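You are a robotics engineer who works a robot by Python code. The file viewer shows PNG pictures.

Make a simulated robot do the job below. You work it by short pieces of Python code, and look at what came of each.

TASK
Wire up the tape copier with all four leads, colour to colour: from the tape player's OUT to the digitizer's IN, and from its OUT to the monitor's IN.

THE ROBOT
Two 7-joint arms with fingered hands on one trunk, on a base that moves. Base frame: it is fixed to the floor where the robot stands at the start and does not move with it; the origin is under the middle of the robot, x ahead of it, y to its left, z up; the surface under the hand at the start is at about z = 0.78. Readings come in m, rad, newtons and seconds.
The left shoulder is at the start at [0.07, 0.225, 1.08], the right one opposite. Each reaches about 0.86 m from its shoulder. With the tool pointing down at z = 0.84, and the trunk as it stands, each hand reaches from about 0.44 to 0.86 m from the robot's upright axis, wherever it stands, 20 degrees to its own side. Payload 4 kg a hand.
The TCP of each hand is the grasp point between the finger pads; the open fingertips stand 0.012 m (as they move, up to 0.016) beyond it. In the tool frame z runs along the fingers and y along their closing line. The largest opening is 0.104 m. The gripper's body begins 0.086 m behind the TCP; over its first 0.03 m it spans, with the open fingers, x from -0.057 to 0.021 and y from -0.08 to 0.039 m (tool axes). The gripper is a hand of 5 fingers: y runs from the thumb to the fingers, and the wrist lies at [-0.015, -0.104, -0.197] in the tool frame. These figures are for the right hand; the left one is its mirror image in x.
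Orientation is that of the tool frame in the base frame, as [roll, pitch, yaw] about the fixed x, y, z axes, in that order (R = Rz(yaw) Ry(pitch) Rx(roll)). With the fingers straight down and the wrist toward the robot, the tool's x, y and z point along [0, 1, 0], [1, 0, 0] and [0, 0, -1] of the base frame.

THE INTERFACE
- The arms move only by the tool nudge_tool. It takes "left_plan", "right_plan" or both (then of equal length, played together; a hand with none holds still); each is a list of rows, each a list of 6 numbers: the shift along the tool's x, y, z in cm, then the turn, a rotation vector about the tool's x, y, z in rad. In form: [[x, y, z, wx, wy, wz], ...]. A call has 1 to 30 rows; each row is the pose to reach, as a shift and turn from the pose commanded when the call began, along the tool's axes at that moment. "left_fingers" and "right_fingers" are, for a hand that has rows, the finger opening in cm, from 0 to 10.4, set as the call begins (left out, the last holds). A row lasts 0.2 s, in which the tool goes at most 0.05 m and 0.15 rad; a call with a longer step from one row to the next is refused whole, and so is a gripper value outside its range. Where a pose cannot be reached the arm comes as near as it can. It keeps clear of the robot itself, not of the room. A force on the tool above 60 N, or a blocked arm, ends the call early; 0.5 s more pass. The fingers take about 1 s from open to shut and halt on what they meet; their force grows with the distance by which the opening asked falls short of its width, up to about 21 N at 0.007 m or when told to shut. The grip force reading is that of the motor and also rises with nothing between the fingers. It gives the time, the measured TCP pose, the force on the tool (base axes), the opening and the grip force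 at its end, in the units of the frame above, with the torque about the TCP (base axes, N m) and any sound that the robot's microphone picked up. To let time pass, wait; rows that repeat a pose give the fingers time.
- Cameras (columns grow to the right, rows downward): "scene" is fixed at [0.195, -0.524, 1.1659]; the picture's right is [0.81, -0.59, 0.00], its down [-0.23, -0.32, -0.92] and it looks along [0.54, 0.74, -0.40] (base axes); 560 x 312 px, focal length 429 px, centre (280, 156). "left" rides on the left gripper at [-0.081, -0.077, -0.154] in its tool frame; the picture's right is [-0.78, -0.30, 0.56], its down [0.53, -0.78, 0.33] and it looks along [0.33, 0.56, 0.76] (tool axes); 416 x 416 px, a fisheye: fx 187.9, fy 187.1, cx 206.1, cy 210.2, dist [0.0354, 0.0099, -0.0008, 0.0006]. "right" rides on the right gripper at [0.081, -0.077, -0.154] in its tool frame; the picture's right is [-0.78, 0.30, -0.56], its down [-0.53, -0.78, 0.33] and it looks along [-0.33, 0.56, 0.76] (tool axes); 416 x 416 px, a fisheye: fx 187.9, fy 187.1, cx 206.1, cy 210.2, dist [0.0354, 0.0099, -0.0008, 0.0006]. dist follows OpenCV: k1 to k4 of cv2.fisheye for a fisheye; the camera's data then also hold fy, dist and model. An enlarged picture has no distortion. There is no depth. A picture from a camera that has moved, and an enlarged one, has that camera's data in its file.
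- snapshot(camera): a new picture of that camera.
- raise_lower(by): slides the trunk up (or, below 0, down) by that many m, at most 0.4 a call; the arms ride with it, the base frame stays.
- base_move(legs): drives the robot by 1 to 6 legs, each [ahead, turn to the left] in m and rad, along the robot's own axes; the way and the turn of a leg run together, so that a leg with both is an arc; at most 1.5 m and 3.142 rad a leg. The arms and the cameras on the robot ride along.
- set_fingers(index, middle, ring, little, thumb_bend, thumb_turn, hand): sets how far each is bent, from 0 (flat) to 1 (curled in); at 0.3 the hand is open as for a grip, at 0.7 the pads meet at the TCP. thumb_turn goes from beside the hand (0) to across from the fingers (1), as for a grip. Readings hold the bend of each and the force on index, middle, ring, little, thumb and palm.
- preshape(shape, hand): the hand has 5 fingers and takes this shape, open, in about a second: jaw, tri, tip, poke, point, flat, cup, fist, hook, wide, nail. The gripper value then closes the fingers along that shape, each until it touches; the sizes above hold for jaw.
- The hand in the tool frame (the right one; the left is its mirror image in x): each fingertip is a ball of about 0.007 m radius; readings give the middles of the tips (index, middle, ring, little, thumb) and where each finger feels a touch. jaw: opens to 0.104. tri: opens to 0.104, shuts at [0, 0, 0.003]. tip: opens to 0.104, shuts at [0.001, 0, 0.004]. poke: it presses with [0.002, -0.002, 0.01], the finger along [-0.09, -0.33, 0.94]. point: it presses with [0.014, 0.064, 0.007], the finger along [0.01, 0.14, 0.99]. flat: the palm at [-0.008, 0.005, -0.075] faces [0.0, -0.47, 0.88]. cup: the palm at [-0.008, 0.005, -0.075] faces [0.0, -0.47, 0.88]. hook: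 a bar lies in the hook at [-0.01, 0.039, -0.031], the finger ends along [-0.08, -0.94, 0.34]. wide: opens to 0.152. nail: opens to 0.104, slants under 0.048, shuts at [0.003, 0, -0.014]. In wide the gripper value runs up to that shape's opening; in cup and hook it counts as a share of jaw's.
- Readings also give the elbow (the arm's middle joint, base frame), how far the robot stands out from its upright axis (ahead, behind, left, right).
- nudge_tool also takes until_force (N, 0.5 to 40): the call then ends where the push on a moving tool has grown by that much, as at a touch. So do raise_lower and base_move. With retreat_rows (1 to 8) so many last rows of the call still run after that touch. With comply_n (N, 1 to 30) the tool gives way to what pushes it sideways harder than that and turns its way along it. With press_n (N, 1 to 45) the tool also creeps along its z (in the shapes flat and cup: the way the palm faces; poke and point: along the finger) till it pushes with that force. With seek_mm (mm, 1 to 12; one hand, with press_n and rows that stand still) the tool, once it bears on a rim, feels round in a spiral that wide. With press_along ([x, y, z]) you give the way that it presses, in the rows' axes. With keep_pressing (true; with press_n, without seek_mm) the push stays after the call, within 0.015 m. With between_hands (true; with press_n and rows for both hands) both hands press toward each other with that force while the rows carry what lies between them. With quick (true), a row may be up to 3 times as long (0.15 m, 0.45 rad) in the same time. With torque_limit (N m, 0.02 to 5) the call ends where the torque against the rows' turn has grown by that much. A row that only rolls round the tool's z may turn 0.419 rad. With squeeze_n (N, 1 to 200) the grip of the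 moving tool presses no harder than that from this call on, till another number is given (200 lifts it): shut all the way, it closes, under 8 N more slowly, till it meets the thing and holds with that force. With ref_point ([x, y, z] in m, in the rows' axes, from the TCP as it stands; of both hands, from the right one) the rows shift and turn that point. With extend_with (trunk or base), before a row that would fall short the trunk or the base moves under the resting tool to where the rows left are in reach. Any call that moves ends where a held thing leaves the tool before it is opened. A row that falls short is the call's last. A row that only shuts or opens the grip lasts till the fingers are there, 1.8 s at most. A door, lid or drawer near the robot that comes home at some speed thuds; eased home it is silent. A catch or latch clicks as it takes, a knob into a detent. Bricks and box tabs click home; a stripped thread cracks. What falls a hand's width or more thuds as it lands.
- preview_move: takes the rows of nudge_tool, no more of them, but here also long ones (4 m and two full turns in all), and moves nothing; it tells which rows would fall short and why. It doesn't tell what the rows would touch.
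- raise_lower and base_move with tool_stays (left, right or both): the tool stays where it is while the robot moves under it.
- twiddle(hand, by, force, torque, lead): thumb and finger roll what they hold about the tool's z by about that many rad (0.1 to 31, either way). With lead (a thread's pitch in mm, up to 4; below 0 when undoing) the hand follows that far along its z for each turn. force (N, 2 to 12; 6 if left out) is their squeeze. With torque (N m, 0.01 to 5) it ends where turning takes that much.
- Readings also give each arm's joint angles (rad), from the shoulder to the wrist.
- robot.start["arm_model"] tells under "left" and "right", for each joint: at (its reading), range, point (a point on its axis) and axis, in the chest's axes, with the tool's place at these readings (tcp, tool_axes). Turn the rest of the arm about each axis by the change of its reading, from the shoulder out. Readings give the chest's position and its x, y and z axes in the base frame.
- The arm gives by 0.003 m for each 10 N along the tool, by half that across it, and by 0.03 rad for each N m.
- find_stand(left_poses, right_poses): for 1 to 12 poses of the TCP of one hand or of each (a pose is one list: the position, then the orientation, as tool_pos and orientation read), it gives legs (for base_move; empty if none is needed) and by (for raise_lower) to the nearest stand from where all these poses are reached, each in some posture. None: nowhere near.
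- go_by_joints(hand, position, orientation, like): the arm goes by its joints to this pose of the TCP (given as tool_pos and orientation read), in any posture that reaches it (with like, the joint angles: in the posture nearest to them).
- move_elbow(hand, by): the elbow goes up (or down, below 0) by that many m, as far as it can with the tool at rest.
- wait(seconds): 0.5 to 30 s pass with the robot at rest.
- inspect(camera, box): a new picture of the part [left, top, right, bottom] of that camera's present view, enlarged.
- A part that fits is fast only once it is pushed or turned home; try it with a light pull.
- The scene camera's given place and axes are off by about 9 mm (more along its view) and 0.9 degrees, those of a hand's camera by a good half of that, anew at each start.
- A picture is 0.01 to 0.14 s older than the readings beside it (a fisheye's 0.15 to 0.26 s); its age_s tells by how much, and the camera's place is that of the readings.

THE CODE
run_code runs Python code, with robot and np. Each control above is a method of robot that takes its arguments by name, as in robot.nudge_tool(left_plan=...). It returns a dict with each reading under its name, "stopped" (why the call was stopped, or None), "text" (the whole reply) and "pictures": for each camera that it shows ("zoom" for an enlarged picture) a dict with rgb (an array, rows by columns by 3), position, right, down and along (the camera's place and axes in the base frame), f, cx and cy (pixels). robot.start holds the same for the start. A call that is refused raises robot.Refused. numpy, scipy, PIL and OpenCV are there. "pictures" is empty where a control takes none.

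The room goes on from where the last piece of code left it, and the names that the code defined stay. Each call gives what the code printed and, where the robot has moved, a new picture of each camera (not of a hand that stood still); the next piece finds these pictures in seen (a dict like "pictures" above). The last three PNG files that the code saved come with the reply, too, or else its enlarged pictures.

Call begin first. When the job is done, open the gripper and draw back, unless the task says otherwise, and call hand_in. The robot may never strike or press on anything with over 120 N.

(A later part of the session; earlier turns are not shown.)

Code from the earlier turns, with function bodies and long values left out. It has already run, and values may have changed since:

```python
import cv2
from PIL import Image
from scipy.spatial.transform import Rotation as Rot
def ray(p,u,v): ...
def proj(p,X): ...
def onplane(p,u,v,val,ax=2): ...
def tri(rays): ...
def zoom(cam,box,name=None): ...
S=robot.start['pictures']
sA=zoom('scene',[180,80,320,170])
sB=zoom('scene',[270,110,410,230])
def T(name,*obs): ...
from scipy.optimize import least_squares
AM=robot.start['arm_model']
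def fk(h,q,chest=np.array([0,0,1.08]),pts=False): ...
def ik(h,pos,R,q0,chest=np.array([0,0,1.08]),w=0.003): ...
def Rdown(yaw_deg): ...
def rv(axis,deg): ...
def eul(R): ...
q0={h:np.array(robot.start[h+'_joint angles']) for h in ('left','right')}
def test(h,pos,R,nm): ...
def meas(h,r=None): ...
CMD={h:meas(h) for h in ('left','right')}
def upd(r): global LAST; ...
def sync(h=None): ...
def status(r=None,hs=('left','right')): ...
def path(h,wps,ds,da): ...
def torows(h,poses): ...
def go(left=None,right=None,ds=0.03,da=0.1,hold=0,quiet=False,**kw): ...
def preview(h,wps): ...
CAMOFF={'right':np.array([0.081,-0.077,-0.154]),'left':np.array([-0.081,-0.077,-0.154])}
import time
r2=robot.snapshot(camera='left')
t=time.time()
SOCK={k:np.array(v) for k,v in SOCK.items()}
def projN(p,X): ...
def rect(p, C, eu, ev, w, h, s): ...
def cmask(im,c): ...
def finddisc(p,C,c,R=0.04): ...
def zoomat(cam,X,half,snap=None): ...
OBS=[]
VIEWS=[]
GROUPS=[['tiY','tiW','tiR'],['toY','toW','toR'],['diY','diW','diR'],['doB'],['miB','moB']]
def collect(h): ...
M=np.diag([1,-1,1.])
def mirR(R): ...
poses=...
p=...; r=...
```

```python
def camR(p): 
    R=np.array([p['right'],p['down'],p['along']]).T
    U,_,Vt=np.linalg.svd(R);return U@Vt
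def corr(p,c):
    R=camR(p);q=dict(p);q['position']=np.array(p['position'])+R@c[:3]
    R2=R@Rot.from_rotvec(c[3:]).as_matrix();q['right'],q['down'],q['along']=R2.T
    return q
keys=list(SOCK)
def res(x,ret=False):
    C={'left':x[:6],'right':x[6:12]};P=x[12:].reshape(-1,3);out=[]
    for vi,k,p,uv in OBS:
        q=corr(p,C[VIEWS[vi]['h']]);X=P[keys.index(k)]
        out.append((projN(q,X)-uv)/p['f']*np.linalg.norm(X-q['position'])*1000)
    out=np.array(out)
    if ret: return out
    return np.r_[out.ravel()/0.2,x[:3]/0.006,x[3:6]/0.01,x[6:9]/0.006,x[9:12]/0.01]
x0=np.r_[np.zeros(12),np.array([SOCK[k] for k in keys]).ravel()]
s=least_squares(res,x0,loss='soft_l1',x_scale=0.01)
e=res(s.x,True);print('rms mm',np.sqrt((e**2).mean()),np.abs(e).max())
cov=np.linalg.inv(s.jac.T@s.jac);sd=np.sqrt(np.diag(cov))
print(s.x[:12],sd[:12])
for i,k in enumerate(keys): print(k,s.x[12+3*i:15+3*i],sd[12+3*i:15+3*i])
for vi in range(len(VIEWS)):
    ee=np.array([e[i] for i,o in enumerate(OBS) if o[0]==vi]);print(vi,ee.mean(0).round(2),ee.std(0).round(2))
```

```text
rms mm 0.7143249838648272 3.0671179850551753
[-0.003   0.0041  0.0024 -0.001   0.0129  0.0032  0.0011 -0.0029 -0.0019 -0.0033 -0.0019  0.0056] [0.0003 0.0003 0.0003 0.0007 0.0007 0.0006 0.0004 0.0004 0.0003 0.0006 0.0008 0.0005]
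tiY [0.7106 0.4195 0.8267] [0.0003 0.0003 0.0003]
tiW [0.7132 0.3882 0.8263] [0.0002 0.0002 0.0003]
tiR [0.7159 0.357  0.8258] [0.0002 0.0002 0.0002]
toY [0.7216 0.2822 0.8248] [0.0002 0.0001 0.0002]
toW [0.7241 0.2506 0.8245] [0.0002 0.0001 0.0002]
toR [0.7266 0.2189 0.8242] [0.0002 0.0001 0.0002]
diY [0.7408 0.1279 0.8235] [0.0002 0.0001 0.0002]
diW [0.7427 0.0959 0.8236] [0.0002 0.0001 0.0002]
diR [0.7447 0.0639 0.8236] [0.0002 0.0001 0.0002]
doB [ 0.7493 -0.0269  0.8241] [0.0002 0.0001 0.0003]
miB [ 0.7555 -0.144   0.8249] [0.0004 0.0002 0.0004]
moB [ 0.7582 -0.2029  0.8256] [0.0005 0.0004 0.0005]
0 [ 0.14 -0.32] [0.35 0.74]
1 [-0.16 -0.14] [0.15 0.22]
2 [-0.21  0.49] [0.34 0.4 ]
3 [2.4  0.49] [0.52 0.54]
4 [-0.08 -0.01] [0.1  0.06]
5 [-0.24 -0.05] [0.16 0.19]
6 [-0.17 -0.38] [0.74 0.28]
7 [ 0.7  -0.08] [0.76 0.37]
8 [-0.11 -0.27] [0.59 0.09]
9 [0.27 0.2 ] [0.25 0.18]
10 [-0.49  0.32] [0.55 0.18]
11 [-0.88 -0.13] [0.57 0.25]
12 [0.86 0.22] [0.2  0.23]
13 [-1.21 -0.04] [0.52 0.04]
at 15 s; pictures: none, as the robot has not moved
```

```python
nv=len(VIEWS)
def res2(x,ret=False,sf=0.01,sp=0.0008,sa=0.002):
    C={'left':x[:6],'right':x[6:12]};P=x[12:48].reshape(-1,3);F={'left':x[48],'right':x[49]};D=x[50:].reshape(-1,6);out=[]
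    for vi,k,p,uv in OBS:
        h=VIEWS[vi]['h'];q=corr(p,C[h]+D[vi]);q['f']=p['f']*(1+F[h]);X=P[keys.index(k)]
        out.append((projN(q,X)-uv)/p['f']*np.linalg.norm(X-q['position'])*1000)
    out=np.array(out)
    if ret: return out
    return np.r_[out.ravel()/0.1,x[:3]/0.006,x[3:6]/0.01,x[6:9]/0.006,x[9:12]/0.01,x[48:50]/sf,(D/([sp]*3+[sa]*3)).ravel()]
x0=np.r_[s.x,np.zeros(2+6*nv)]
s2=least_squares(res2,x0,loss='soft_l1',f_scale=2,x_scale=0.01,max_nfev=30)
e=res2(s2.x,True);print('rms mm',np.sqrt((e**2).mean()),np.abs(e).max())
cov=np.linalg.inv(s2.jac.T@s2.jac);sd=np.sqrt(np.diag(cov))
print(s2.x[:12],sd[:12],s2.x[48:50],sd[48:50])
for i,k in enumerate(keys): print(k,s2.x[12+3*i:15+3*i],sd[12+3*i:15+3*i])
D=s2.x[50:].reshape(-1,6)
for vi,V in enumerate(VIEWS):
    Rc=camR(V['pc']);h=V['h']
    pm,Rm=V['meas'];pc_,Rc_=V['cmd']
    print(vi,h,(Rc@D[vi,:3]*1000).round(1),np.degrees(Rc@D[vi,3:]).round(2),'cam-meas',((V['pc']['position']-pm-Rm@CAMOFF[h])*1000).round(1),'cam-cmd',((V['pc']['position']-pc_-Rc_@CAMOFF[h])*1000).round(1))
```

```text
rms mm 0.08794596130634648 0.5552640561241122
[-0.0013  0.0017  0.0015 -0.0081  0.0089  0.0037  0.0006 -0.0056 -0.0019 -0.0089 -0.0021  0.0035] [0.0011 0.0009 0.0016 0.002  0.0023 0.0018 0.0012 0.0009 0.0016 0.002  0.0024 0.0018] [-0.0002  0.0018] [0.0029 0.0029]
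tiY [0.7118 0.4202 0.8243] [0.0013 0.0012 0.0015]
tiW [0.7143 0.3887 0.8242] [0.0012 0.0011 0.0014]
tiR [0.7168 0.3572 0.824 ] [0.0011 0.001  0.0014]
toY [0.7223 0.282  0.8239] [0.001  0.0009 0.0013]
toW [0.7247 0.2503 0.8238] [0.001  0.0009 0.0013]
toR [0.7271 0.2186 0.8237] [0.001  0.0009 0.0012]
diY [0.7413 0.1279 0.8233] [0.001  0.0009 0.0012]
diW [0.7431 0.096  0.8233] [0.001  0.0009 0.0012]
diR [0.7451 0.0641 0.8233] [0.001  0.0009 0.0012]
doB [ 0.7506 -0.0265  0.823 ] [0.0011 0.0009 0.0013]
miB [ 0.7577 -0.1442  0.8228] [0.0014 0.0011 0.0015]
moB [ 0.7615 -0.2042  0.8226] [0.0016 0.0013 0.0017]
0 left [ 0.8 -1.1  0. ] [ 0.07 -0.04 -0.08] cam-meas [-0.  -0.5 -0.8] cam-cmd [-1.3 -1.4 -1. ]
1 right [ 0.  -0.   0.5] [ 0.02 -0.06  0.02] cam-meas [-0.1 -0.9  0.9] cam-cmd [-1.1  1.   0.1]
2 left [-1.3 -0.1  0.8] [-0.08  0.01  0.13] cam-meas [ 1.8 -0.6 -1.2] cam-cmd [ 0.1 -1.9 -1.3]
3 right [-0.7 -1.1  1. ] [ 0.05 -0.   -0.07] cam-meas [-0.1 -0.1 -0.5] cam-cmd [ 1.5  1.1 -1.4]
4 left [-0.4  0.6 -0.2] [ 0.02  0.05 -0.07] cam-meas [-0.3 -0.6 -0.1] cam-cmd [ 0.3 -2.4 -0.7]
5 right [ 0.   0.2 -0.2] [-0.03  0.01  0.09] cam-meas [-0.4  1.1  1.4] cam-cmd [ 0.5 -0.9  0.2]
6 left [ 1.1  0.  -0.7] [-0.06 -0.    0.02] cam-meas [-1.9 -0.3 -0.7] cam-cmd [-1.4 -1.4  1.7]
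7 right [ 0.5  0.1 -0.5] [ 0.02  0.03 -0.09] cam-meas [-1.6  0.6 -0.1] cam-cmd [0.4 1.3 0.3]
8 left [0.1 0.3 0.5] [-0.01 -0.08  0.05] cam-meas [ 0.8 -0.5 -1. ] cam-cmd [-0.  -0.5  1.3]
9 right [ 0.  -0.5  0.4] [-0.06 -0.02 -0.04] cam-meas [-1.5 -0.6 -0.5] cam-cmd [ 0.2  0.3 -1.9]
10 left [-0.2 -0.1  0.5] [ 0.06 -0.03 -0.01] cam-meas [ 1.1 -1.8  0.7] cam-cmd [-0.9 -0.7  0.4]
11 right [ 0.2  0.9 -0.5] [ 0.02  0.02 -0.02] cam-meas [-1.1  1.4  0.6] cam-cmd [ 0.  -1.2 -1.6]
12 left [-0.   0.1 -0.7] [-0.08  0.06 -0.02] cam-meas [ 1.9 -1.   0.8] cam-cmd [-0.4 -0.1  1.9]
13 right [-0.   0.4 -0.5] [-0.01  0.05  0.07] cam-meas [-0.4  0.6 -0.4] cam-cmd [ 1.2 -1.2 -1. ]
at 15 s; pictures: none, as the robot has not moved
```

```python
CAL={'left':s2.x[:6].copy(),'right':s2.x[6:12].copy(),'scene':np.zeros(6)}
for i,k in enumerate(keys): SOCK[k]=s2.x[12+3*i:15+3*i].copy()
def cz(cam,X,half,snap=None):
    snap=snap or robot.snapshot(camera=cam)['pictures'][cam]
    return corr(zoomat(cam,X,half,corr(snap,CAL[cam])),CAL[cam])
def save(im,name): Image.fromarray(np.asarray(im)).save(name)
def grid(im,X,ax=(0,1),step=0.01,col=(0,255,255)):
    im=im.copy();H,W=im.shape[:2]
    a=X[0,:,ax[0]];b=X[:,0,ax[1]]
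    for i in range(1,W):
        if np.floor(a[i]/step)!=np.floor(a[i-1]/step):
            im[:,i]=(im[:,i]*0.6+np.array(col)*0.4);cv2.putText(im,'%.0f'%(round(a[i]/step)*step*1000),(i+2,12),0,0.38,col,1,cv2.LINE_AA)
    for j in range(1,H):
        if np.floor(b[j]/step)!=np.floor(b[j-1]/step):
            im[j]=(im[j]*0.6+np.array(col)*0.4);cv2.putText(im,'%.0f'%(round(b[j]/step)*step*1000),(2,j-2),0,0.38,col,1,cv2.LINE_AA)
    return im
def top(p,C,w=0.08,h=0.06,s=8000,step=0.01):
    im,X=rect(p,C,[0,-1,0],[-1,0,0],w,h,s);return grid(im,X,(1,0),step)
A1=cz('right',[0.70,-0.009,0.79],25)
A2=cz('right',[0.64,-0.007,0.79],25)
A3=cz('right',[0.572,0.003,0.79],25)
```

```text
at 15 s; pictures: 092_zoom.png, 094_zoom.png, 096_zoom.png
```

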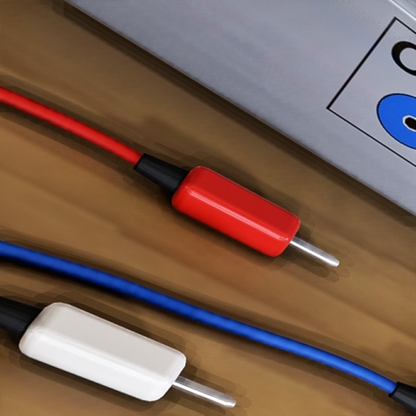

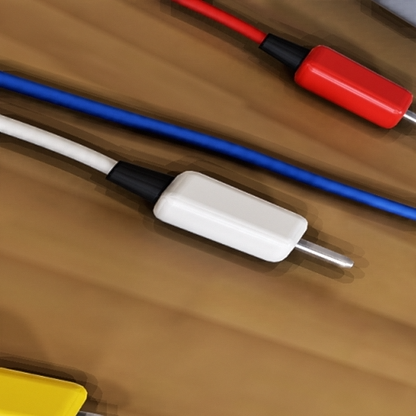

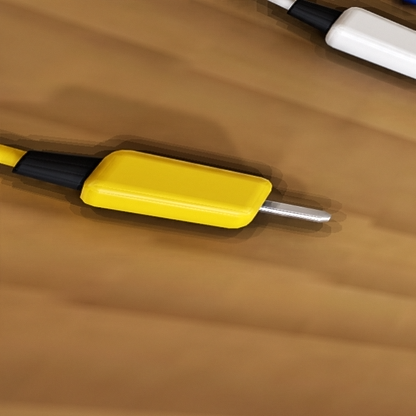

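```python
r=go(right=([0.56,-0.03,0.92],rv([1,0,0],15)@rv([0,1,0],-10)@Rdown(90)),hold=2)
collect('right')
B1=cz('right',[0.70,-0.009,0.79],28)
B2=cz('right',[0.64,-0.007,0.79],28)
B3=cz('right',[0.572,0.003,0.79],28)
```

```text
right pos [ 0.5607 -0.03    0.9206] d_cmd mm [0.7 0.  0.6] ang [0.1 0.1 0. ] F [0.2, -0.3, 0.5] open 0.1035 q [ 1.95  0.53 -1.99  2.   -2.27  1.03 -1.24]
right 14 [('tiY', 21.0, 23.7), ('tiW', 19.9, 21.3), ('tiR', 21.6, 24.3), ('toY', 20.2, 21.0), ('toW', 19.5, 20.1), ('toR', 19.5, 20.7), ('diY', 19.9, 20.2), ('diW', 19.6, 19.7), ('diR', 20.3, 21.0), ('doB', 20.7, 20.9)]
at 16 s; pictures: scene, right, 105_zoom.png, 107_zoom.png, 109_zoom.png
```

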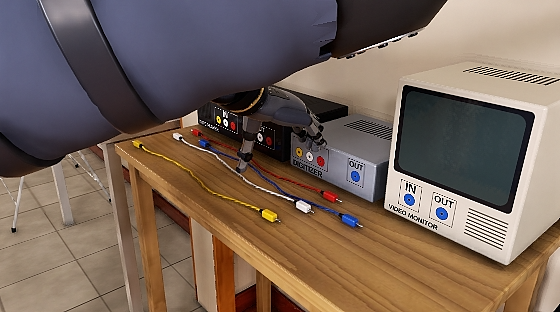

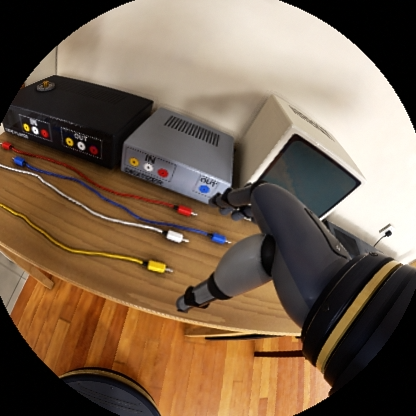

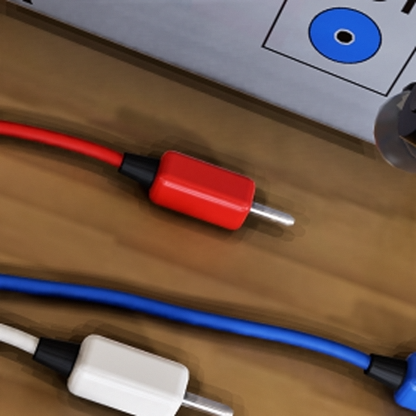

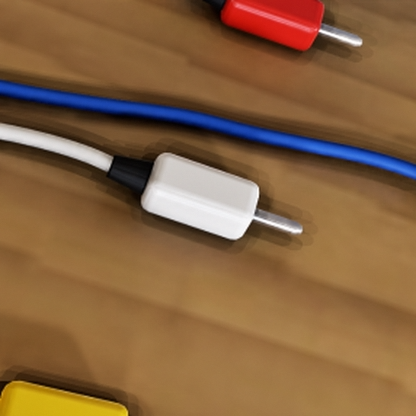

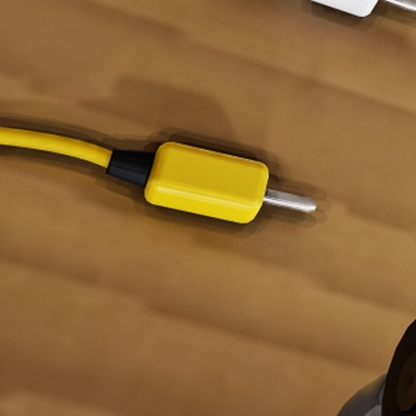

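```python
t1=T('red tip',(A1,338,264),(B1,294,222));b1=T('red boot',(A1,139,161),(B1,122,163))
t2=T('white tip',(A2,353,264),(B2,302,229));b2=T('white boot',(A2,113,171),(B2,111,169))
t3=T('yel tip',(A3,330,218),(B3,315,206));b3=T('yel boot',(A3,20,163),(B3,110,162))
for t,b in ((t1,b1),(t2,b2),(t3,b3)): print(np.linalg.norm(t-b),np.degrees(np.arctan2(*(t-b)[1::-1])))
print(A1['position'],B1['position'])
ims=[[top(p,[*((t+b)/2)[:2],0.787],w=0.07,h=0.04,s=7000) for p in ps] for ps,t,b in (((A1,B1),t1,b1),((A2,B2),t2,b2),((A3,B3),t3,b3))]
save(np.vstack([np.hstack(i) for i in ims]),'a.png')
```

```text
red tip [ 0.7234 -0.0348  0.7719] [0.0009, 0.0009]
red boot [0.7186 0.0191 0.7719] [0.001, 0.001]
white tip [ 0.6555 -0.0346  0.7687] [0.0008, 0.0008]
white boot [0.649  0.0196 0.7722] [0.0009, 0.0009]
yel tip [ 0.5866 -0.0226  0.7655] [0.0006, 0.0006]
yel boot [0.5773 0.0317 0.77  ] [0.0005, 0.0005]
0.054154156572712664 -84.92038421091014
0.0547090773469312 -83.11538028362106
0.05521334204046991 -80.24070756633793
[ 0.4727 -0.0192  1.0458] [0.4601 0.0151 1.0801]
at 16 s; pictures: a.png
```

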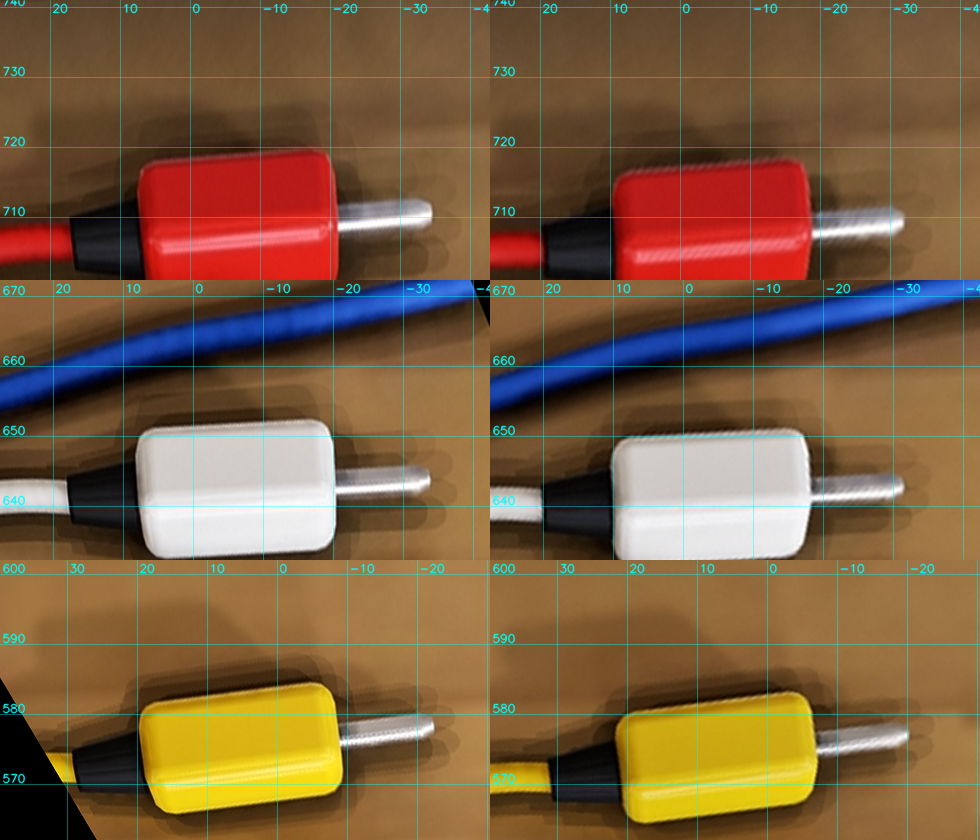

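```python
ims=[]
for vi in (0,6,8,10):
    for p in VIEWS[vi]['z']:
        q=corr(p,CAL['left']+D[vi]);u=proj(q,[0.708,-0.01,0.787])
        if 20<u[0]<396 and 20<u[1]<396: ims.append(top(q,[0.708,-0.01,0.787],w=0.07,h=0.04,s=7000));print(vi,q['position'])
for vi in (1,3,5,7,9,11,13):
    for p in VIEWS[vi]['z']:
        q=corr(p,CAL['right']+D[vi]);u=proj(q,[0.708,-0.01,0.787])
        if 40<u[0]<376 and 40<u[1]<376: ims.append(top(q,[0.708,-0.01,0.787],w=0.07,h=0.04,s=7000));print(vi,q['position']);break
if len(ims)%2: ims.append(ims[-1]*0)
save(np.vstack([np.hstack(ims[i:i+2]) for i in range(0,len(ims),2)]),'a.png')
```

```text
0 [0.4024 0.2789 1.172 ]
6 [0.4288 0.26   1.0621]
8 [0.4629 0.2932 1.1336]
10 [0.3997 0.2806 1.0719]
1 [ 0.4253 -0.0149  1.1782]
3 [ 0.4992 -0.0104  1.0973]
5 [ 0.5181 -0.0522  1.1142]
7 [ 0.4302 -0.0144  1.0667]
9 [ 0.4666 -0.0506  1.1369]
11 [ 0.4007 -0.0351  1.0737]
13 [ 0.4727 -0.0188  1.0453]
at 16 s; pictures: a.png
```

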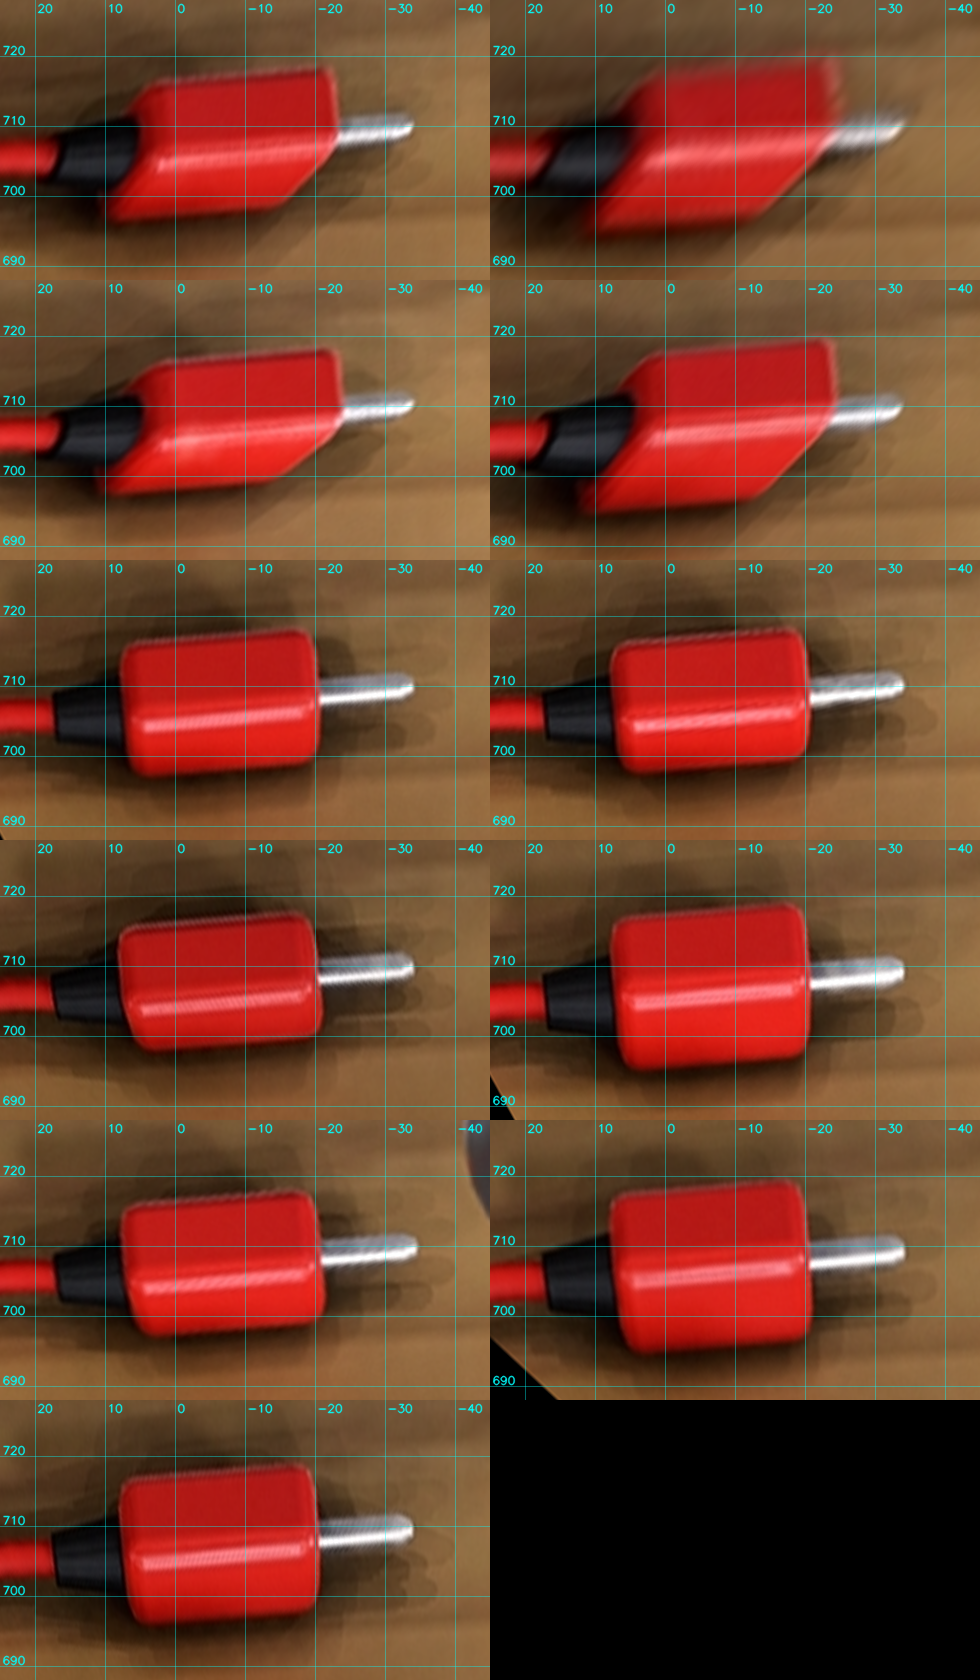

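```python
def fingers(h,cm,n=2,**kw):
    return upd(robot.nudge_tool(**{h+'_plan':[[0]*6]*n,h+'_fingers':cm},**kw))
r=go(right=([0.58,-0.02,0.92],rv([0,1,0],-10)@Rdown(60)),left=([0.54,0.33,0.92],rv([0,1,0],-20)@Rdown(45)))
for sh in ('tip','nail','tri'):
    upd(robot.preshape(shape=sh,hand='right'))
    for o in (4,2,1.4):
        r=fingers('right',o,4);print(sh,o,r['right_opening'],r['right_bend'],r['right_fingertips'])
p=cz('left',[0.58,-0.02,0.96],45)
p=cz('right',[0.58,-0.02,0.93],50)
```

```text
left pos [0.5378 0.3297 0.9233] d_cmd mm [-2.2 -0.3  3.3] ang [-0.2  0.   0.1] F [-0.5, 0.0, 0.4] open 0.1036 q [ 1.02  1.42 -0.95  1.96  1.58 -0.75 -0.38]
right pos [ 0.5808 -0.0223  0.9184] d_cmd mm [ 0.8 -2.3 -1.6] ang [ 0.2 -0.2  0.1] F [1.3, 0.5, -0.4] open 0.1035 q [ 1.95  0.19 -1.97  1.71 -2.    1.49 -1.03]
tip 4 0.039 [0.53, 0.93, 0.95, 0.96, 0.54, 1.0] [[0.0005, 0.0285, 0.0036], [-0.0086, -0.0042, -0.0462], [-0.0246, -0.0062, -0.0551], [-0.0373, -0.0078, -0.0622], [-0.0004, -0.0281, 0.003]]
tip 2 0.0198 [0.62, 0.93, 0.95, 0.96, 0.63, 1.0] [[-0.0001, 0.0168, 0.0037], [-0.0086, -0.0042, -0.0462], [-0.0246, -0.0062, -0.0551], [-0.0373, -0.0078, -0.0622], [-0.0003, -0.0181, 0.0028]]
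tip 1.4 0.0113 [0.64, 0.93, 0.95, 0.96, 0.66, 1.0] [[0.0012, 0.0125, 0.0041], [-0.0086, -0.0042, -0.0462], [-0.0246, -0.0062, -0.0551], [-0.0352, -0.0085, -0.0624], [-0.0003, -0.0148, 0.0037]]
nail 4 0.0391 [0.64, 0.93, 0.95, 0.96, 0.43, 1.0] [[0.0008, 0.0272, -0.0138], [-0.0086, -0.0042, -0.0462], [-0.0246, -0.0062, -0.0551], [-0.0371, -0.0076, -0.061], [0.0009, -0.0285, -0.0153]]
nail 2 0.0203 [0.72, 0.93, 0.95, 0.96, 0.5, 1.0] [[0.0023, 0.0169, -0.0136], [-0.0086, -0.0042, -0.0462], [-0.0251, -0.0077, -0.0557], [-0.037, -0.0082, -0.0619], [0.003, -0.0181, -0.0144]]
nail 1.4 0.0152 [0.73, 0.93, 0.95, 0.96, 0.5, 1.0] [[0.0029, 0.0153, -0.0138], [-0.0086, -0.0042, -0.0462], [-0.025, -0.0068, -0.0556], [-0.0374, -0.0078, -0.0621], [0.0035, -0.0148, -0.016]]
tri 4 0.0382 [0.54, 0.54, 0.95, 0.96, 0.55, 1.0] [[0.0088, 0.0273, 0.004], [-0.009, 0.0266, 0.004], [-0.025, -0.0068, -0.0556], [-0.0374, -0.0078, -0.0621], [0.0, -0.0272, 0.0031]]
tri 2 0.0193 [0.62, 0.62, 0.95, 0.96, 0.62, 1.0] [[0.0091, 0.0167, 0.0039], [-0.0087, 0.0169, 0.0031], [-0.025, -0.0068, -0.0556], [-0.0355, -0.008, -0.0617], [0.0002, -0.0181, 0.0033]]
tri 1.4 0.0115 [0.64, 0.65, 0.95, 0.96, 0.66, 1.0] [[0.0087, 0.0143, 0.004], [-0.0082, 0.0143, 0.0053], [-0.0251, -0.0071, -0.0555], [-0.0355, -0.008, -0.0617], [-0.0003, -0.0135, 0.0033]]
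at 37 s; pictures: scene, right, left, 125_zoom.png, 127_zoom.png
```

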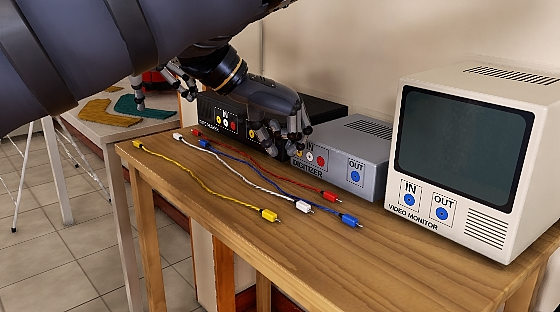

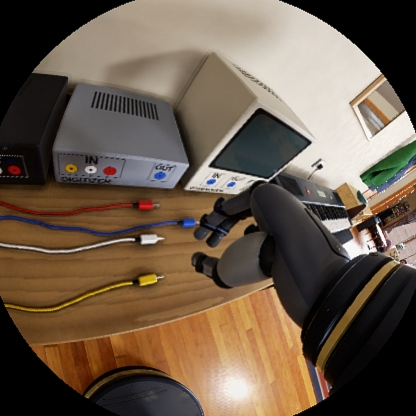

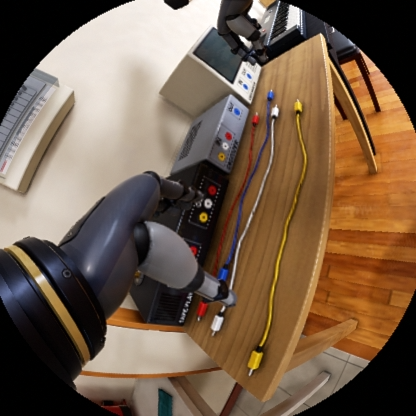

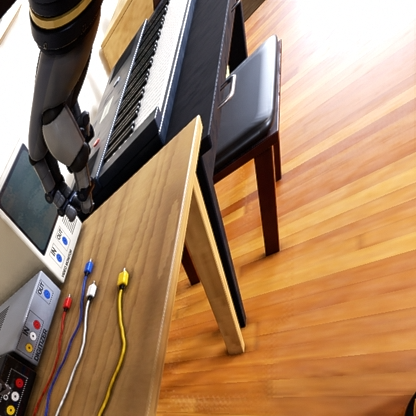

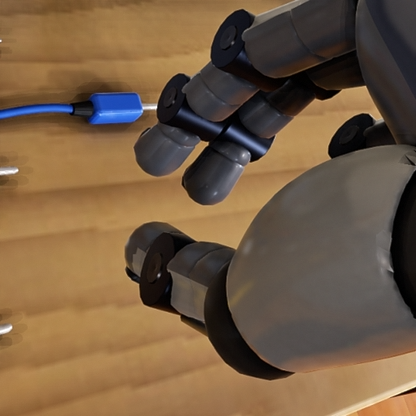

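```python
def register(pics,sp=0.001,sa=0.002,R=0.02,verbose=True,skip=(),extra=()):
    # pics: corrected zooms from one camera pose -> 6-dof correction from sockets
    ob=list(extra)
    for p in pics:
        for k,X in SOCK.items():
            if k in skip: continue
            d=X-p['position']
            if d@p['along']<0.05 or d[0]/np.linalg.norm(d)<0.15: continue
            u=projN(p,X);Hh,Ww=p['rgb'].shape[:2]
            if not(15<u[0]<Ww-15 and 15<u[1]<Hh-15): continue
            f=finddisc(p,X,k[-1],R)
            if f is not None: ob.append((p,X,f[0],k))
    def rs(c):
        return np.array([(projN(corr(p,c),X)-uv)/p['f']*np.linalg.norm(X-p['position'])*1000 for p,X,uv,k in ob]).reshape(-1,2)
    if not ob:
        if verbose: print('no sockets found')
        return np.zeros(6)
    s=least_squares(lambda c:np.r_[rs(c).ravel()/0.15,c[:3]/sp,c[3:]/sa],np.zeros(6),loss='soft_l1',f_scale=2,x_scale=0.001)
    if verbose:
        Rc=camR(pics[0]);print('reg',sorted(set(o[3] for o in ob)),'before %.2f after %.2f mm'%(np.sqrt((rs(np.zeros(6))**2).mean()),np.sqrt((rs(s.x)**2).mean())),(Rc@s.x[:3]*1000).round(1),np.degrees(Rc@s.x[3:]).round(2))
    return s.x
A2r,A3r=corr(A2,D[13]),corr(A3,D[13])
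tw=onplane(A2r,353,264,0.787);ty=onplane(A3r,330,218,0.787);tr=onplane(corr(A1,D[13]),338,264,0.787);print(tr,tw,ty)
ex=[(sB,tr,np.array([284,238.]),'tr'),(sB,tw,np.array([213,266.]),'tw'),(sB,ty,np.array([125,289.]),'ty')]
c=register([sA,sB],sp=0.01,sa=0.016,R=0.04,extra=ex)
CAL['scene']=c
upd(robot.preshape(shape='tip',hand='right'));fingers('right',1.4,4)
r=go(right=([0.58,0.0,0.90],rv([0,1,0],-30)@Rdown(0)),left=([0.58,0.33,0.90],rv([1,0,0],-30)@rv([0,1,0],-10)@Rdown(55)),hold=2)
p=cz('left',[0.56,0.0,0.95],40)
P,R=meas('right')
im,X=rect(p,P+[0,0,0.05],[1,0,0],[0,0,-1],0.2,0.16,4000);save(grid(im,X,(0,2)),'a.png');print(p['position'])
```

```text
[ 0.7097 -0.0337  0.787 ] [ 0.6436 -0.0332  0.787 ] [ 0.578  -0.0219  0.787 ]
reg ['diR', 'diW', 'diY', 'doB', 'miB', 'toR', 'toW', 'toY', 'tr', 'tw', 'ty'] before 14.43 after 0.20 mm [5.9 4.1 8.2] [ 0.2  -0.15 -0.87]
left pos [0.5787 0.3297 0.9016] d_cmd mm [-1.3 -0.3  1.6] ang [-0.1 -0.   0.3] F [-0.9, -0.1, 1.0] open 0.1036 q [ 0.94  1.29 -0.96  1.59  2.25 -0.7  -0.61]
right pos [0.5808 0.0002 0.9005] d_cmd mm [0.8 0.2 0.5] ang [-0.   0.1 -0.2] F [-0.2, 0.2, 0.0] open 0.0128 q [ 1.73 -0.05 -1.83  1.39 -1.92  1.93 -0.04]
[0.4456 0.3783 1.0239]
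at 43 s; pictures: scene, right, left, a.png
```

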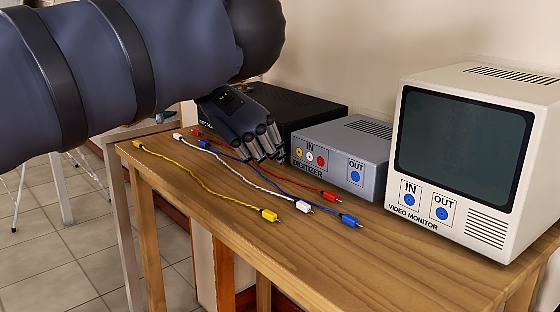

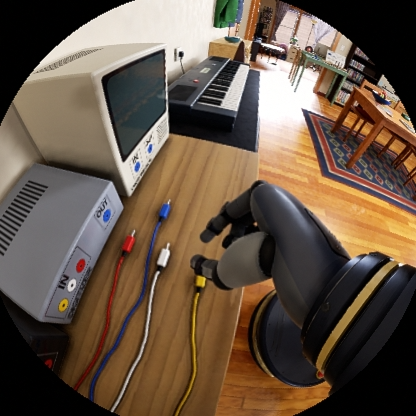

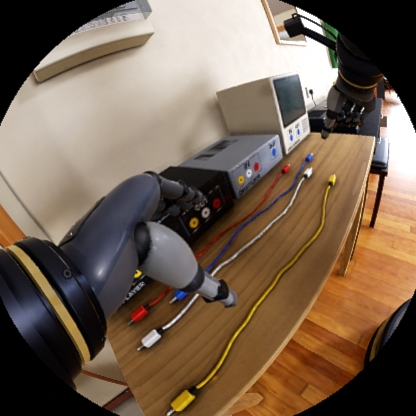

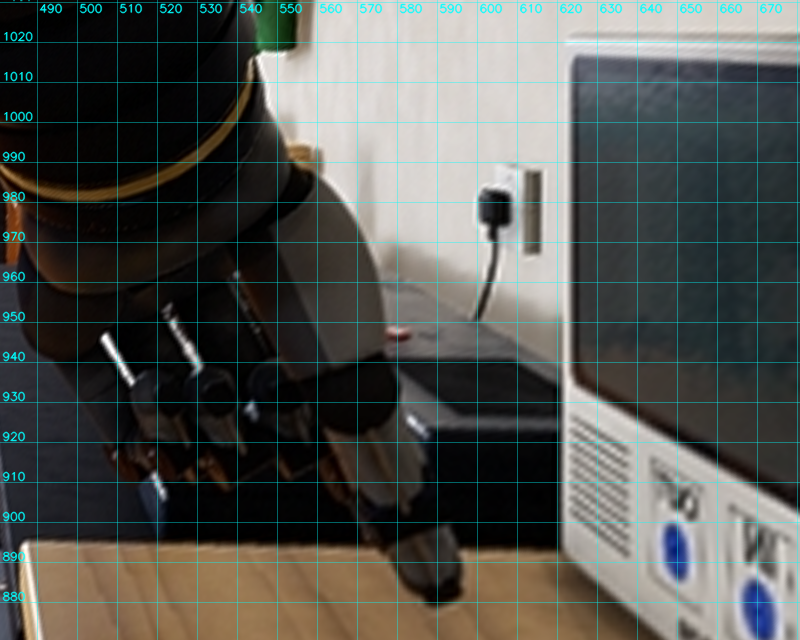

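```python
class Look:
    def __init__(s,cam,groups=None,reg=True,sp=0.001,sa=0.002,R=0.02,skip=(),verbose=True):
        s.cam=cam;s.snap=robot.snapshot(camera=cam)['pictures'][cam];s.c=np.zeros(6);s.pics=[]
        s.full0=W_(corr(s.snap,CAL[cam]),cam)
        if reg:
            for g in (groups or GROUPS):
                C=np.mean([SOCK[k] for k in g],0);pc=s.full0;d=C-pc['position'];dist=np.linalg.norm(d)
                if d@pc['along']/dist<0.35 or d[0]/dist<0.15: continue
                half=np.clip(pc['f']*0.07/dist,25 if cam!='scene' else 47,70)
                try: s.pics.append(s.z(C,half))
                except robot.Refused as e: print(e)
            if s.pics: s.c=register(s.pics,sp,sa,R,verbose,skip)
            s.pics=[corr(p,s.c) for p in s.pics]
        s.full=corr(s.full0,s.c)
    def z(s,X,half):
        return corr(W_(corr(zoomat(s.cam,X,half,s.full0),CAL[s.cam]),s.cam),s.c)
# WORLD = frame of the socket map; TW maps reported base frame -> world
TW=[np.eye(3),np.zeros(3)]
def W_(p,cam):
    if cam=='scene': return p
    q=dict(p);q['position']=TW[0]@p['position']+TW[1]
    for k in ('right','down','along'): q[k]=TW[0]@p[k]
    return q
L=Look('left');Rr=Look('right')
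a=top(L.full,[0.65,0.1,0.78],w=1.0,h=0.5,s=1000,step=0.05)
b=top(Rr.full,[0.65,0.1,0.78],w=1.0,h=0.5,s=1000,step=0.05)
save(np.vstack([a,b]),'a.png')
ims=[]
for C in ([0.662,0.467,0.787],[0.61,0.469,0.787],[0.641,0.383,0.787],[0.53,0.47,0.787]):
    p=L.z(C,30);ims.append(top(p,C,w=0.09,h=0.06,s=5500))
save(np.vstack([np.hstack(ims[:2]),np.hstack(ims[2:])]),'b.png')
```

```text
reg ['diR', 'diW', 'diY', 'doB', 'miB', 'moB', 'toR', 'toY'] before 0.96 after 0.09 mm [ 0.7 -0.7  0.3] [-0.   -0.06  0.04]
reg ['diR', 'diW', 'diY', 'doB', 'miB', 'moB', 'toR'] before 2.77 after 0.04 mm [-0.6 -0.7 -1.1] [-0.02  0.08  0.04]
at 43 s; pictures: a.png, b.png
```

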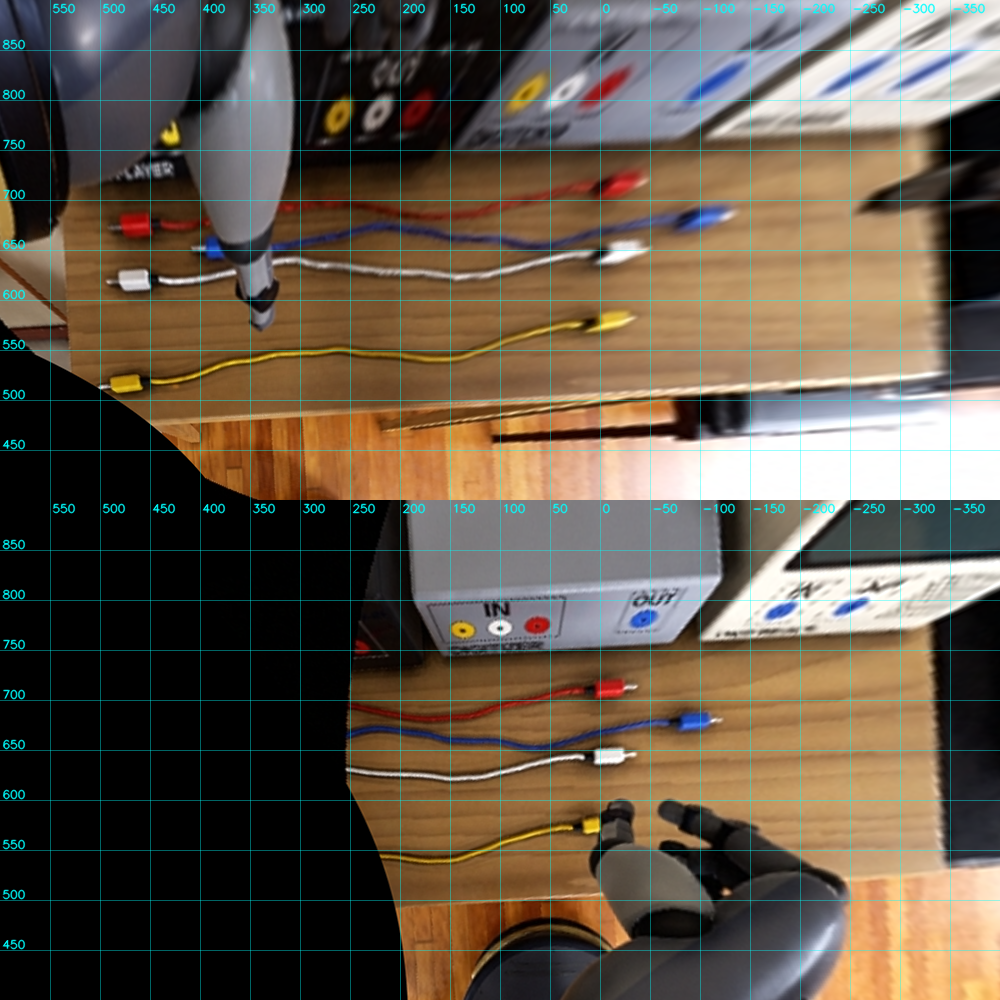

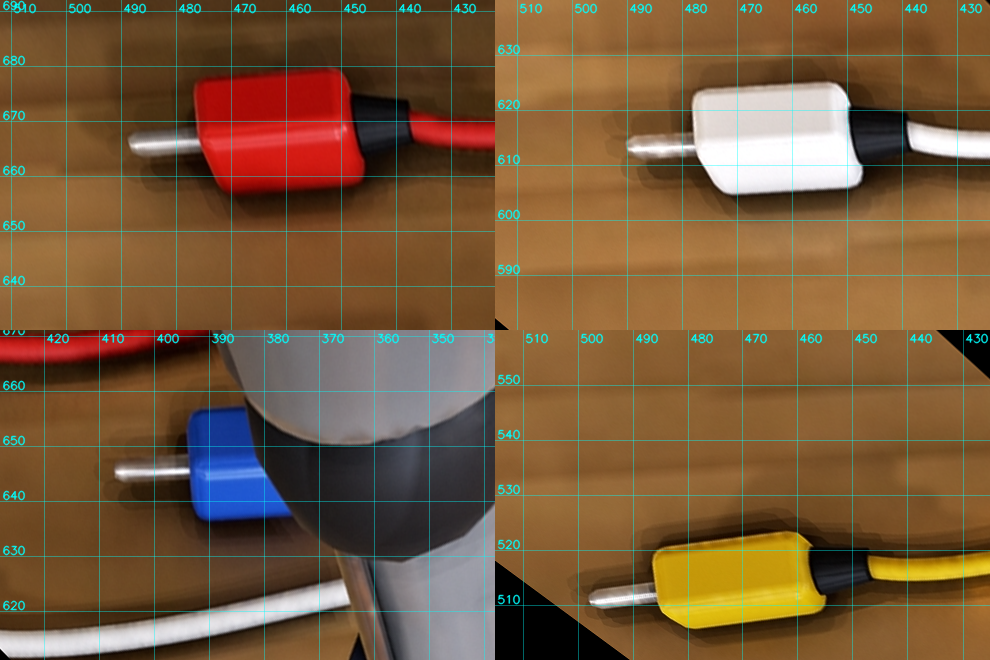

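```python
def Rg(h,az,tilt=30,roll=0):
    # tool orientation for a plug whose pin points along azimuth az
    R=Rdown(0 if h=='right' else 180)
    return rv([0,0,1],az)@rv([1,0,0],roll)@rv([0,1,0],-tilt)@R
def evalstand(h,b,poses,dz=0,show=False):
    Rb=rv([0,0,1],b[2]);t=np.array([b[0],b[1],dz]);q=q0[h].copy();worst=9;rg=np.array(AM[h]['range'])
    for nm,p,R in poses:
        q,e=ik(h,Rb.T@(np.array(p)-t),Rb.T@R,q)
        m=min((q-rg[:,0]).min(),(rg[:,1]-q).min())-e*10
        worst=min(worst,m)
        if show:
            P=fk(h,q,pts=True)[2];print('  ',nm,'m %.2f'%m,q.round(2),'elbow',(Rb@P[3]+t).round(2),'wrist',(Rb@P[5]+t).round(2))
    return worst
PR=[('blueL',[0.646,0.375,0.79],Rg('right',92)),('redL',[0.668,0.457,0.79],Rg('right',93)),('yelL',[0.514,0.466,0.79],Rg('right',96)),('toY',[0.705,0.282,0.826],Rg('right',4)),('toR',[0.71,0.218,0.826],Rg('right',4)),('toRback',[0.63,0.218,0.826],Rg('right',4))]
PL=[('yelR',[0.574,0.015,0.79],Rg('left',-81)),('redR',[0.707,0.0,0.79],Rg('left',-85)),('diY',[0.72,0.128,0.826],Rg('left',3)),('diR',[0.725,0.064,0.826],Rg('left',3))]
for b in ([0.15,0.1,30],[0.15,0.2,20],[0.15,0.3,0],[0.15,0.3,20],[0.15,0.4,0],[0.1,0.4,0],[0.1,0.3,20],[0.15,0.15,45]):
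    print(b,[round(evalstand('right',b,PR,dz),2) for dz in (-0.1,0,0.1,0.2)])
for b in ([0.15,0.1,-20],[0.15,0.0,0],[0.15,0.0,-20],[0.15,-0.1,0],[0.1,-0.1,0]):
    print(b,[round(evalstand('left',b,PL,dz),2) for dz in (-0.1,0,0.1,0.2)])
evalstand('right',[0.15,0.3,20],PR,0,True)
evalstand('left',[0.15,0.0,0],PL,0,True)
```

```text
[0.15, 0.1, 30] [np.float64(0.21), np.float64(0.24), np.float64(0.04), np.float64(-0.01)]
[0.15, 0.2, 20] [np.float64(0.27), np.float64(0.18), np.float64(-0.02), np.float64(-0.8)]
[0.15, 0.3, 0] [np.float64(0.32), np.float64(0.16), np.float64(-0.01), np.float64(-0.8)]
[0.15, 0.3, 20] [np.float64(0.1), np.float64(0.11), np.float64(-0.73), np.float64(-1.12)]
[0.15, 0.4, 0] [np.float64(0.09), np.float64(0.04), np.float64(-1.18), np.float64(-8.12)]
[0.1, 0.4, 0] [np.float64(0.23), np.float64(0.13), np.float64(-0.61), np.float64(-8.18)]
[0.1, 0.3, 20] [np.float64(0.2), np.float64(0.1), np.float64(-0.31), np.float64(-1.22)]
[0.15, 0.15, 45] [np.float64(0.14), np.float64(0.09), np.float64(-0.32), np.float64(-1.1)]
[0.15, 0.1, -20] [np.float64(-3.09), np.float64(-0.11), np.float64(0.07), np.float64(0.2)]
[0.15, 0.0, 0] [np.float64(-0.87), np.float64(-0.9), np.float64(0.12), np.float64(0.21)]
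[0.15, 0.0, -20] [np.float64(-2.75), np.float64(-2.78), np.float64(0.16), np.float64(0.29)]
[0.15, -0.1, 0] [np.float64(-0.15), np.float64(-0.11), np.float64(0.23), np.float64(0.33)]
[0.1, -0.1, 0] [np.float64(0.05), np.float64(0.09), np.float64(0.26), np.float64(0.34)]
   blueL m 0.11 [ 1.02  0.89 -1.41  2.23 -2.75  1.19 -1.18] elbow [ 0.56 -0.05  0.96] wrist [0.55 0.26 0.95]
   redL m 0.19 [ 1.29  0.63 -1.66  2.   -2.67  1.15 -1.04] elbow [0.6  0.04 1.  ] wrist [0.57 0.34 0.95]
   yelL m 0.11 [ 1.52  0.35 -2.03  2.32 -2.75  1.44 -0.49] elbow [0.62 0.13 1.06] wrist [0.42 0.34 0.95]
   toY m 0.31 [ 1.89  0.34 -2.25  1.89 -1.77  1.69  0.38] elbow [0.61 0.13 1.17] wrist [0.59 0.38 0.99]
   toR m 0.29 [ 1.89  0.56 -2.27  2.03 -1.9   1.72  0.34] elbow [0.61 0.05 1.16] wrist [0.59 0.31 0.99]
   toRback m 0.23 [ 1.96  0.44 -2.34  2.25 -1.77  1.7   0.63] elbow [0.61 0.09 1.18] wrist [0.51 0.31 0.99]
   yelR m 0.18 [ 0.62  0.6  -1.1   2.33  0.24 -1.44  1.67] elbow [0.39 0.4  0.86] wrist [0.45 0.11 0.95]
   redR m 0.65 [ 0.88  0.52 -1.12  1.87  0.52 -1.14  1.47] elbow [0.45 0.37 0.9 ] wrist [0.59 0.1  0.95]
   diY m -0.63 [ 1.41  0.36 -1.64  1.71  0.84 -2.01  3.  ] elbow [0.53 0.32 1.03] wrist [0.62 0.03 0.99]
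   diR m -0.90 [ 1.43  0.17 -1.65  1.53  0.88 -2.01  3.  ] elbow [0.54 0.26 1.03] wrist [ 0.62 -0.04  1.  ]
at 43 s; pictures: none, as the robot has not moved
```

```python
def ikf(h,pos,R,q,n=60):
    # quick damped IK with joint centring
    m=AM[h];rg=np.array(m['range']);mid=rg.mean(1);half=(rg[:,1]-rg[:,0])/2;q=q.copy()
    A=np.array(m['axis']);A=A/np.linalg.norm(A,axis=1)[:,None];Pn=np.array(m['point']);at=np.array(m['at']);TA=np.array(m['tool_axes']).T;tc=np.array(m['tcp']);ch=np.array([0,0,1.08])
    Ks=[np.array([[0,-a[2],a[1]],[a[2],0,-a[0]],[-a[1],a[0],0]]) for a in A]
    for it in range(n):
        Rr=np.eye(3);t=np.zeros(3);ax=[];pt=[]
        for i in range(7):
            ax.append(Rr@A[i]);pt.append(Rr@Pn[i]+t);th=q[i]-at[i];K=Ks[i]
            Ri=np.eye(3)+np.sin(th)*K+(1-np.cos(th))*K@K
            t=Rr@(Pn[i]-Ri@Pn[i])+t;Rr=Rr@Ri
        p=Rr@tc+t;ax=np.array(ax);pt=np.array(pt)
        e=np.r_[(pos-ch-p)*3,cv2.Rodrigues(R@(Rr@TA).T)[0].ravel()]
        J=np.vstack([np.cross(ax,p-pt).T*3,ax.T]);Ji=J.T@np.linalg.inv(J@J.T+1e-4*np.eye(6))
        g=np.exp(-(q-rg[:,0])/0.25)-np.exp(-(rg[:,1]-q)/0.25);g=g/(np.abs(g).sum()+0.05)
        dq=Ji@e+(np.eye(7)-Ji@J)@g*(0.25 if it<n-6 else 0);dq*=min(1,0.3/np.abs(dq).max());q=np.clip(q+dq,rg[:,0],rg[:,1])
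    return q,np.linalg.norm(e)
ik_old=ik
def ik(h,pos,R,q,chest=None,w=0): return ikf(h,np.array(pos),R,np.array(q),30)
import itertools,time
t0=time.time();out=[]
for x,y,hd,dz in itertools.product((0.0,0.08,0.16),(0.1,0.25,0.4),(0,20,40),(-0.2,-0.1,0)):
    out.append((round(float(evalstand('right',[x,y,hd],[PR[i] for i in (0,1,2,3,5)],dz)),2),x,y,hd,dz))
print(sorted(out)[::-1][:14],time.time()-t0)
out=[]
for x,y,hd,dz in itertools.product((0.0,0.08,0.16),(-0.15,0,0.15),(0,-20,-40),(-0.1,0,0.1,0.2)):
    out.append((round(float(evalstand('left',[x,y,hd],PL,dz)),2),x,y,hd,dz))
print(sorted(out)[::-1][:14],time.time()-t0)
```

```text
[(0.39, 0.0, 0.4, 0, -0.1), (0.36, 0.0, 0.4, 0, -0.2), (0.33, 0.0, 0.4, 0, 0), (0.32, 0.08, 0.4, 0, -0.2), (0.3, 0.08, 0.4, 0, -0.1), (0.28, 0.08, 0.25, 20, -0.1), (0.28, 0.0, 0.25, 20, -0.1), (0.26, 0.0, 0.25, 20, 0), (0.25, 0.16, 0.25, 20, -0.2), (0.25, 0.0, 0.1, 40, 0), (0.24, 0.16, 0.25, 20, -0.1), (0.24, 0.08, 0.25, 20, -0.2), (0.24, 0.0, 0.25, 20, -0.2), (0.23, 0.16, 0.25, 0, -0.1)] 7.699238538742065
code19:17: RuntimeWarning: divide by zero encountered in scalar divide
  dq=Ji@e+(np.eye(7)-Ji@J)@g*(0.25 if it<n-6 else 0);dq*=min(1,0.3/np.abs(dq).max());q=np.clip(q+dq,rg[:,0],rg[:,1])
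[(0.58, 0.0, -0.15, -20, 0.2), (0.48, 0.08, -0.15, -20, 0.2), (0.47, 0.08, -0.15, 0, 0.2), (0.43, 0.0, 0, -20, 0.2), (0.43, 0.0, 0, -40, 0.2), (0.43, 0.0, -0.15, 0, 0.1), (0.41, 0.16, -0.15, 0, 0.2), (0.36, 0.0, 0.15, -40, 0.2), (0.36, 0.0, -0.15, 0, 0.2), (0.35, 0.08, 0, -20, 0.2), (0.35, 0.08, 0, -40, 0.2), (0.32, 0.16, -0.15, -20, 0.2), (0.29, 0.16, 0, -20, 0.2), (0.29, 0.16, 0, -40, 0.2)] 15.431182861328125
at 43 s; pictures: none, as the robot has not moved
```

```python
r=go(right=[([0.54,-0.05,0.98],rv([0,1,0],-20)@Rdown(30)),([0.45,-0.15,1.02],Rdown(80))],left=[([0.53,0.33,0.98],rv([0,1,0],-10)@Rdown(70)),([0.42,0.28,1.02],Rdown(90))])
print(r['stands out'],r['left_elbow'],r['right_elbow'])
r=upd(robot.base_move(legs=[[0,np.pi/2]]));print(r['text'])
```

```text
left pos [0.4191 0.281  1.0208] d_cmd mm [-0.9  1.   0.8] ang [-0.1  0.1  0.1] F [-0.1, 0.1, 0.1] open 0.1036 q [ 1.48  1.3  -0.91  2.33  1.4  -1.66  0.97]
right pos [ 0.4521 -0.15    1.0198] d_cmd mm [ 2.1  0.  -0.2] ang [-0.2 -0.3  0. ] F [-0.4, 0.8, 0.1] open 0.0128 q [ 2.26  0.79 -1.83  2.23 -1.7   1.48 -1.55]
[0.495, 0.27, 0.611, 0.516] [0.1753, 0.5395, 1.0841] [0.265, -0.4469, 1.2313]
clock: 51.1
left_tool_pos: [-0.3032, 0.4024, 1.0214]
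left_orientation: [-3.141, 0.002, -3.083]
left_contact_force: [0.4, 0.6, 0.3]
left_torque: [-0.01, 0.02, 0.0]
left_opening: 0.1036
left_finger_force: 0.0
left_shape: jaw
left_bend: [0.3, 0.3, 0.3, 0.3, 0.3, 0.97]
left_finger forces: [0.0, 0.0, 0.0, 0.1, 0.0, 0.0]
left_fingertips: [[-0.0054, 0.0576, 0.0029], [0.0103, 0.0589, 0.0037], [0.0283, 0.0609, -0.0002], [0.0429, 0.0564, -0.0195], [0.0002, -0.0589, 0.0024]]
left_joint angles: [1.485, 1.295, -0.913, 2.332, 1.403, -1.658, 0.969]
left_elbow: [-0.5448, 0.1442, 1.0851]
right_tool_pos: [0.1256, 0.4607, 1.0191]
right_orientation: [3.138, 0.001, 3.025]
right_contact_force: [-0.4, 0.4, 0.2]
right_torque: [-0.03, 0.02, 0.02]
right_opening: 0.0128
right_finger_force: 0.1
right_shape: tip
right_bend: [0.63, 0.93, 0.95, 0.96, 0.65, 1.0]
right_finger forces: [0.1, 0.1, 0.1, 0.0, 0.0, 0.1]
right_fingertips: [[0.0013, 0.0138, 0.0037], [-0.0087, -0.0044, -0.0467], [-0.0247, -0.0075, -0.0549], [-0.0355, -0.008, -0.0617], [0.0004, -0.0163, 0.0033]]
right_joint angles: [2.257, 0.791, -1.826, 2.232, -1.7, 1.482, -1.552]
right_elbow: [0.4303, 0.2923, 1.2308]
trunk travel left (down, up): [-0.575, 0.365]
robot x, y, heading: [0.0019, 0.0035, 1.63]
stands out: [0.495, 0.27, 0.611, 0.517]
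chest position: [0.0007, 0.0, 1.0802]
chest axes: [[-0.0582, 0.9983, -0.0002], [-0.9983, -0.0582, 0.0003], [0.0003, 0.0002, 1.0]]
at 51 s; pictures: scene, right, left
```

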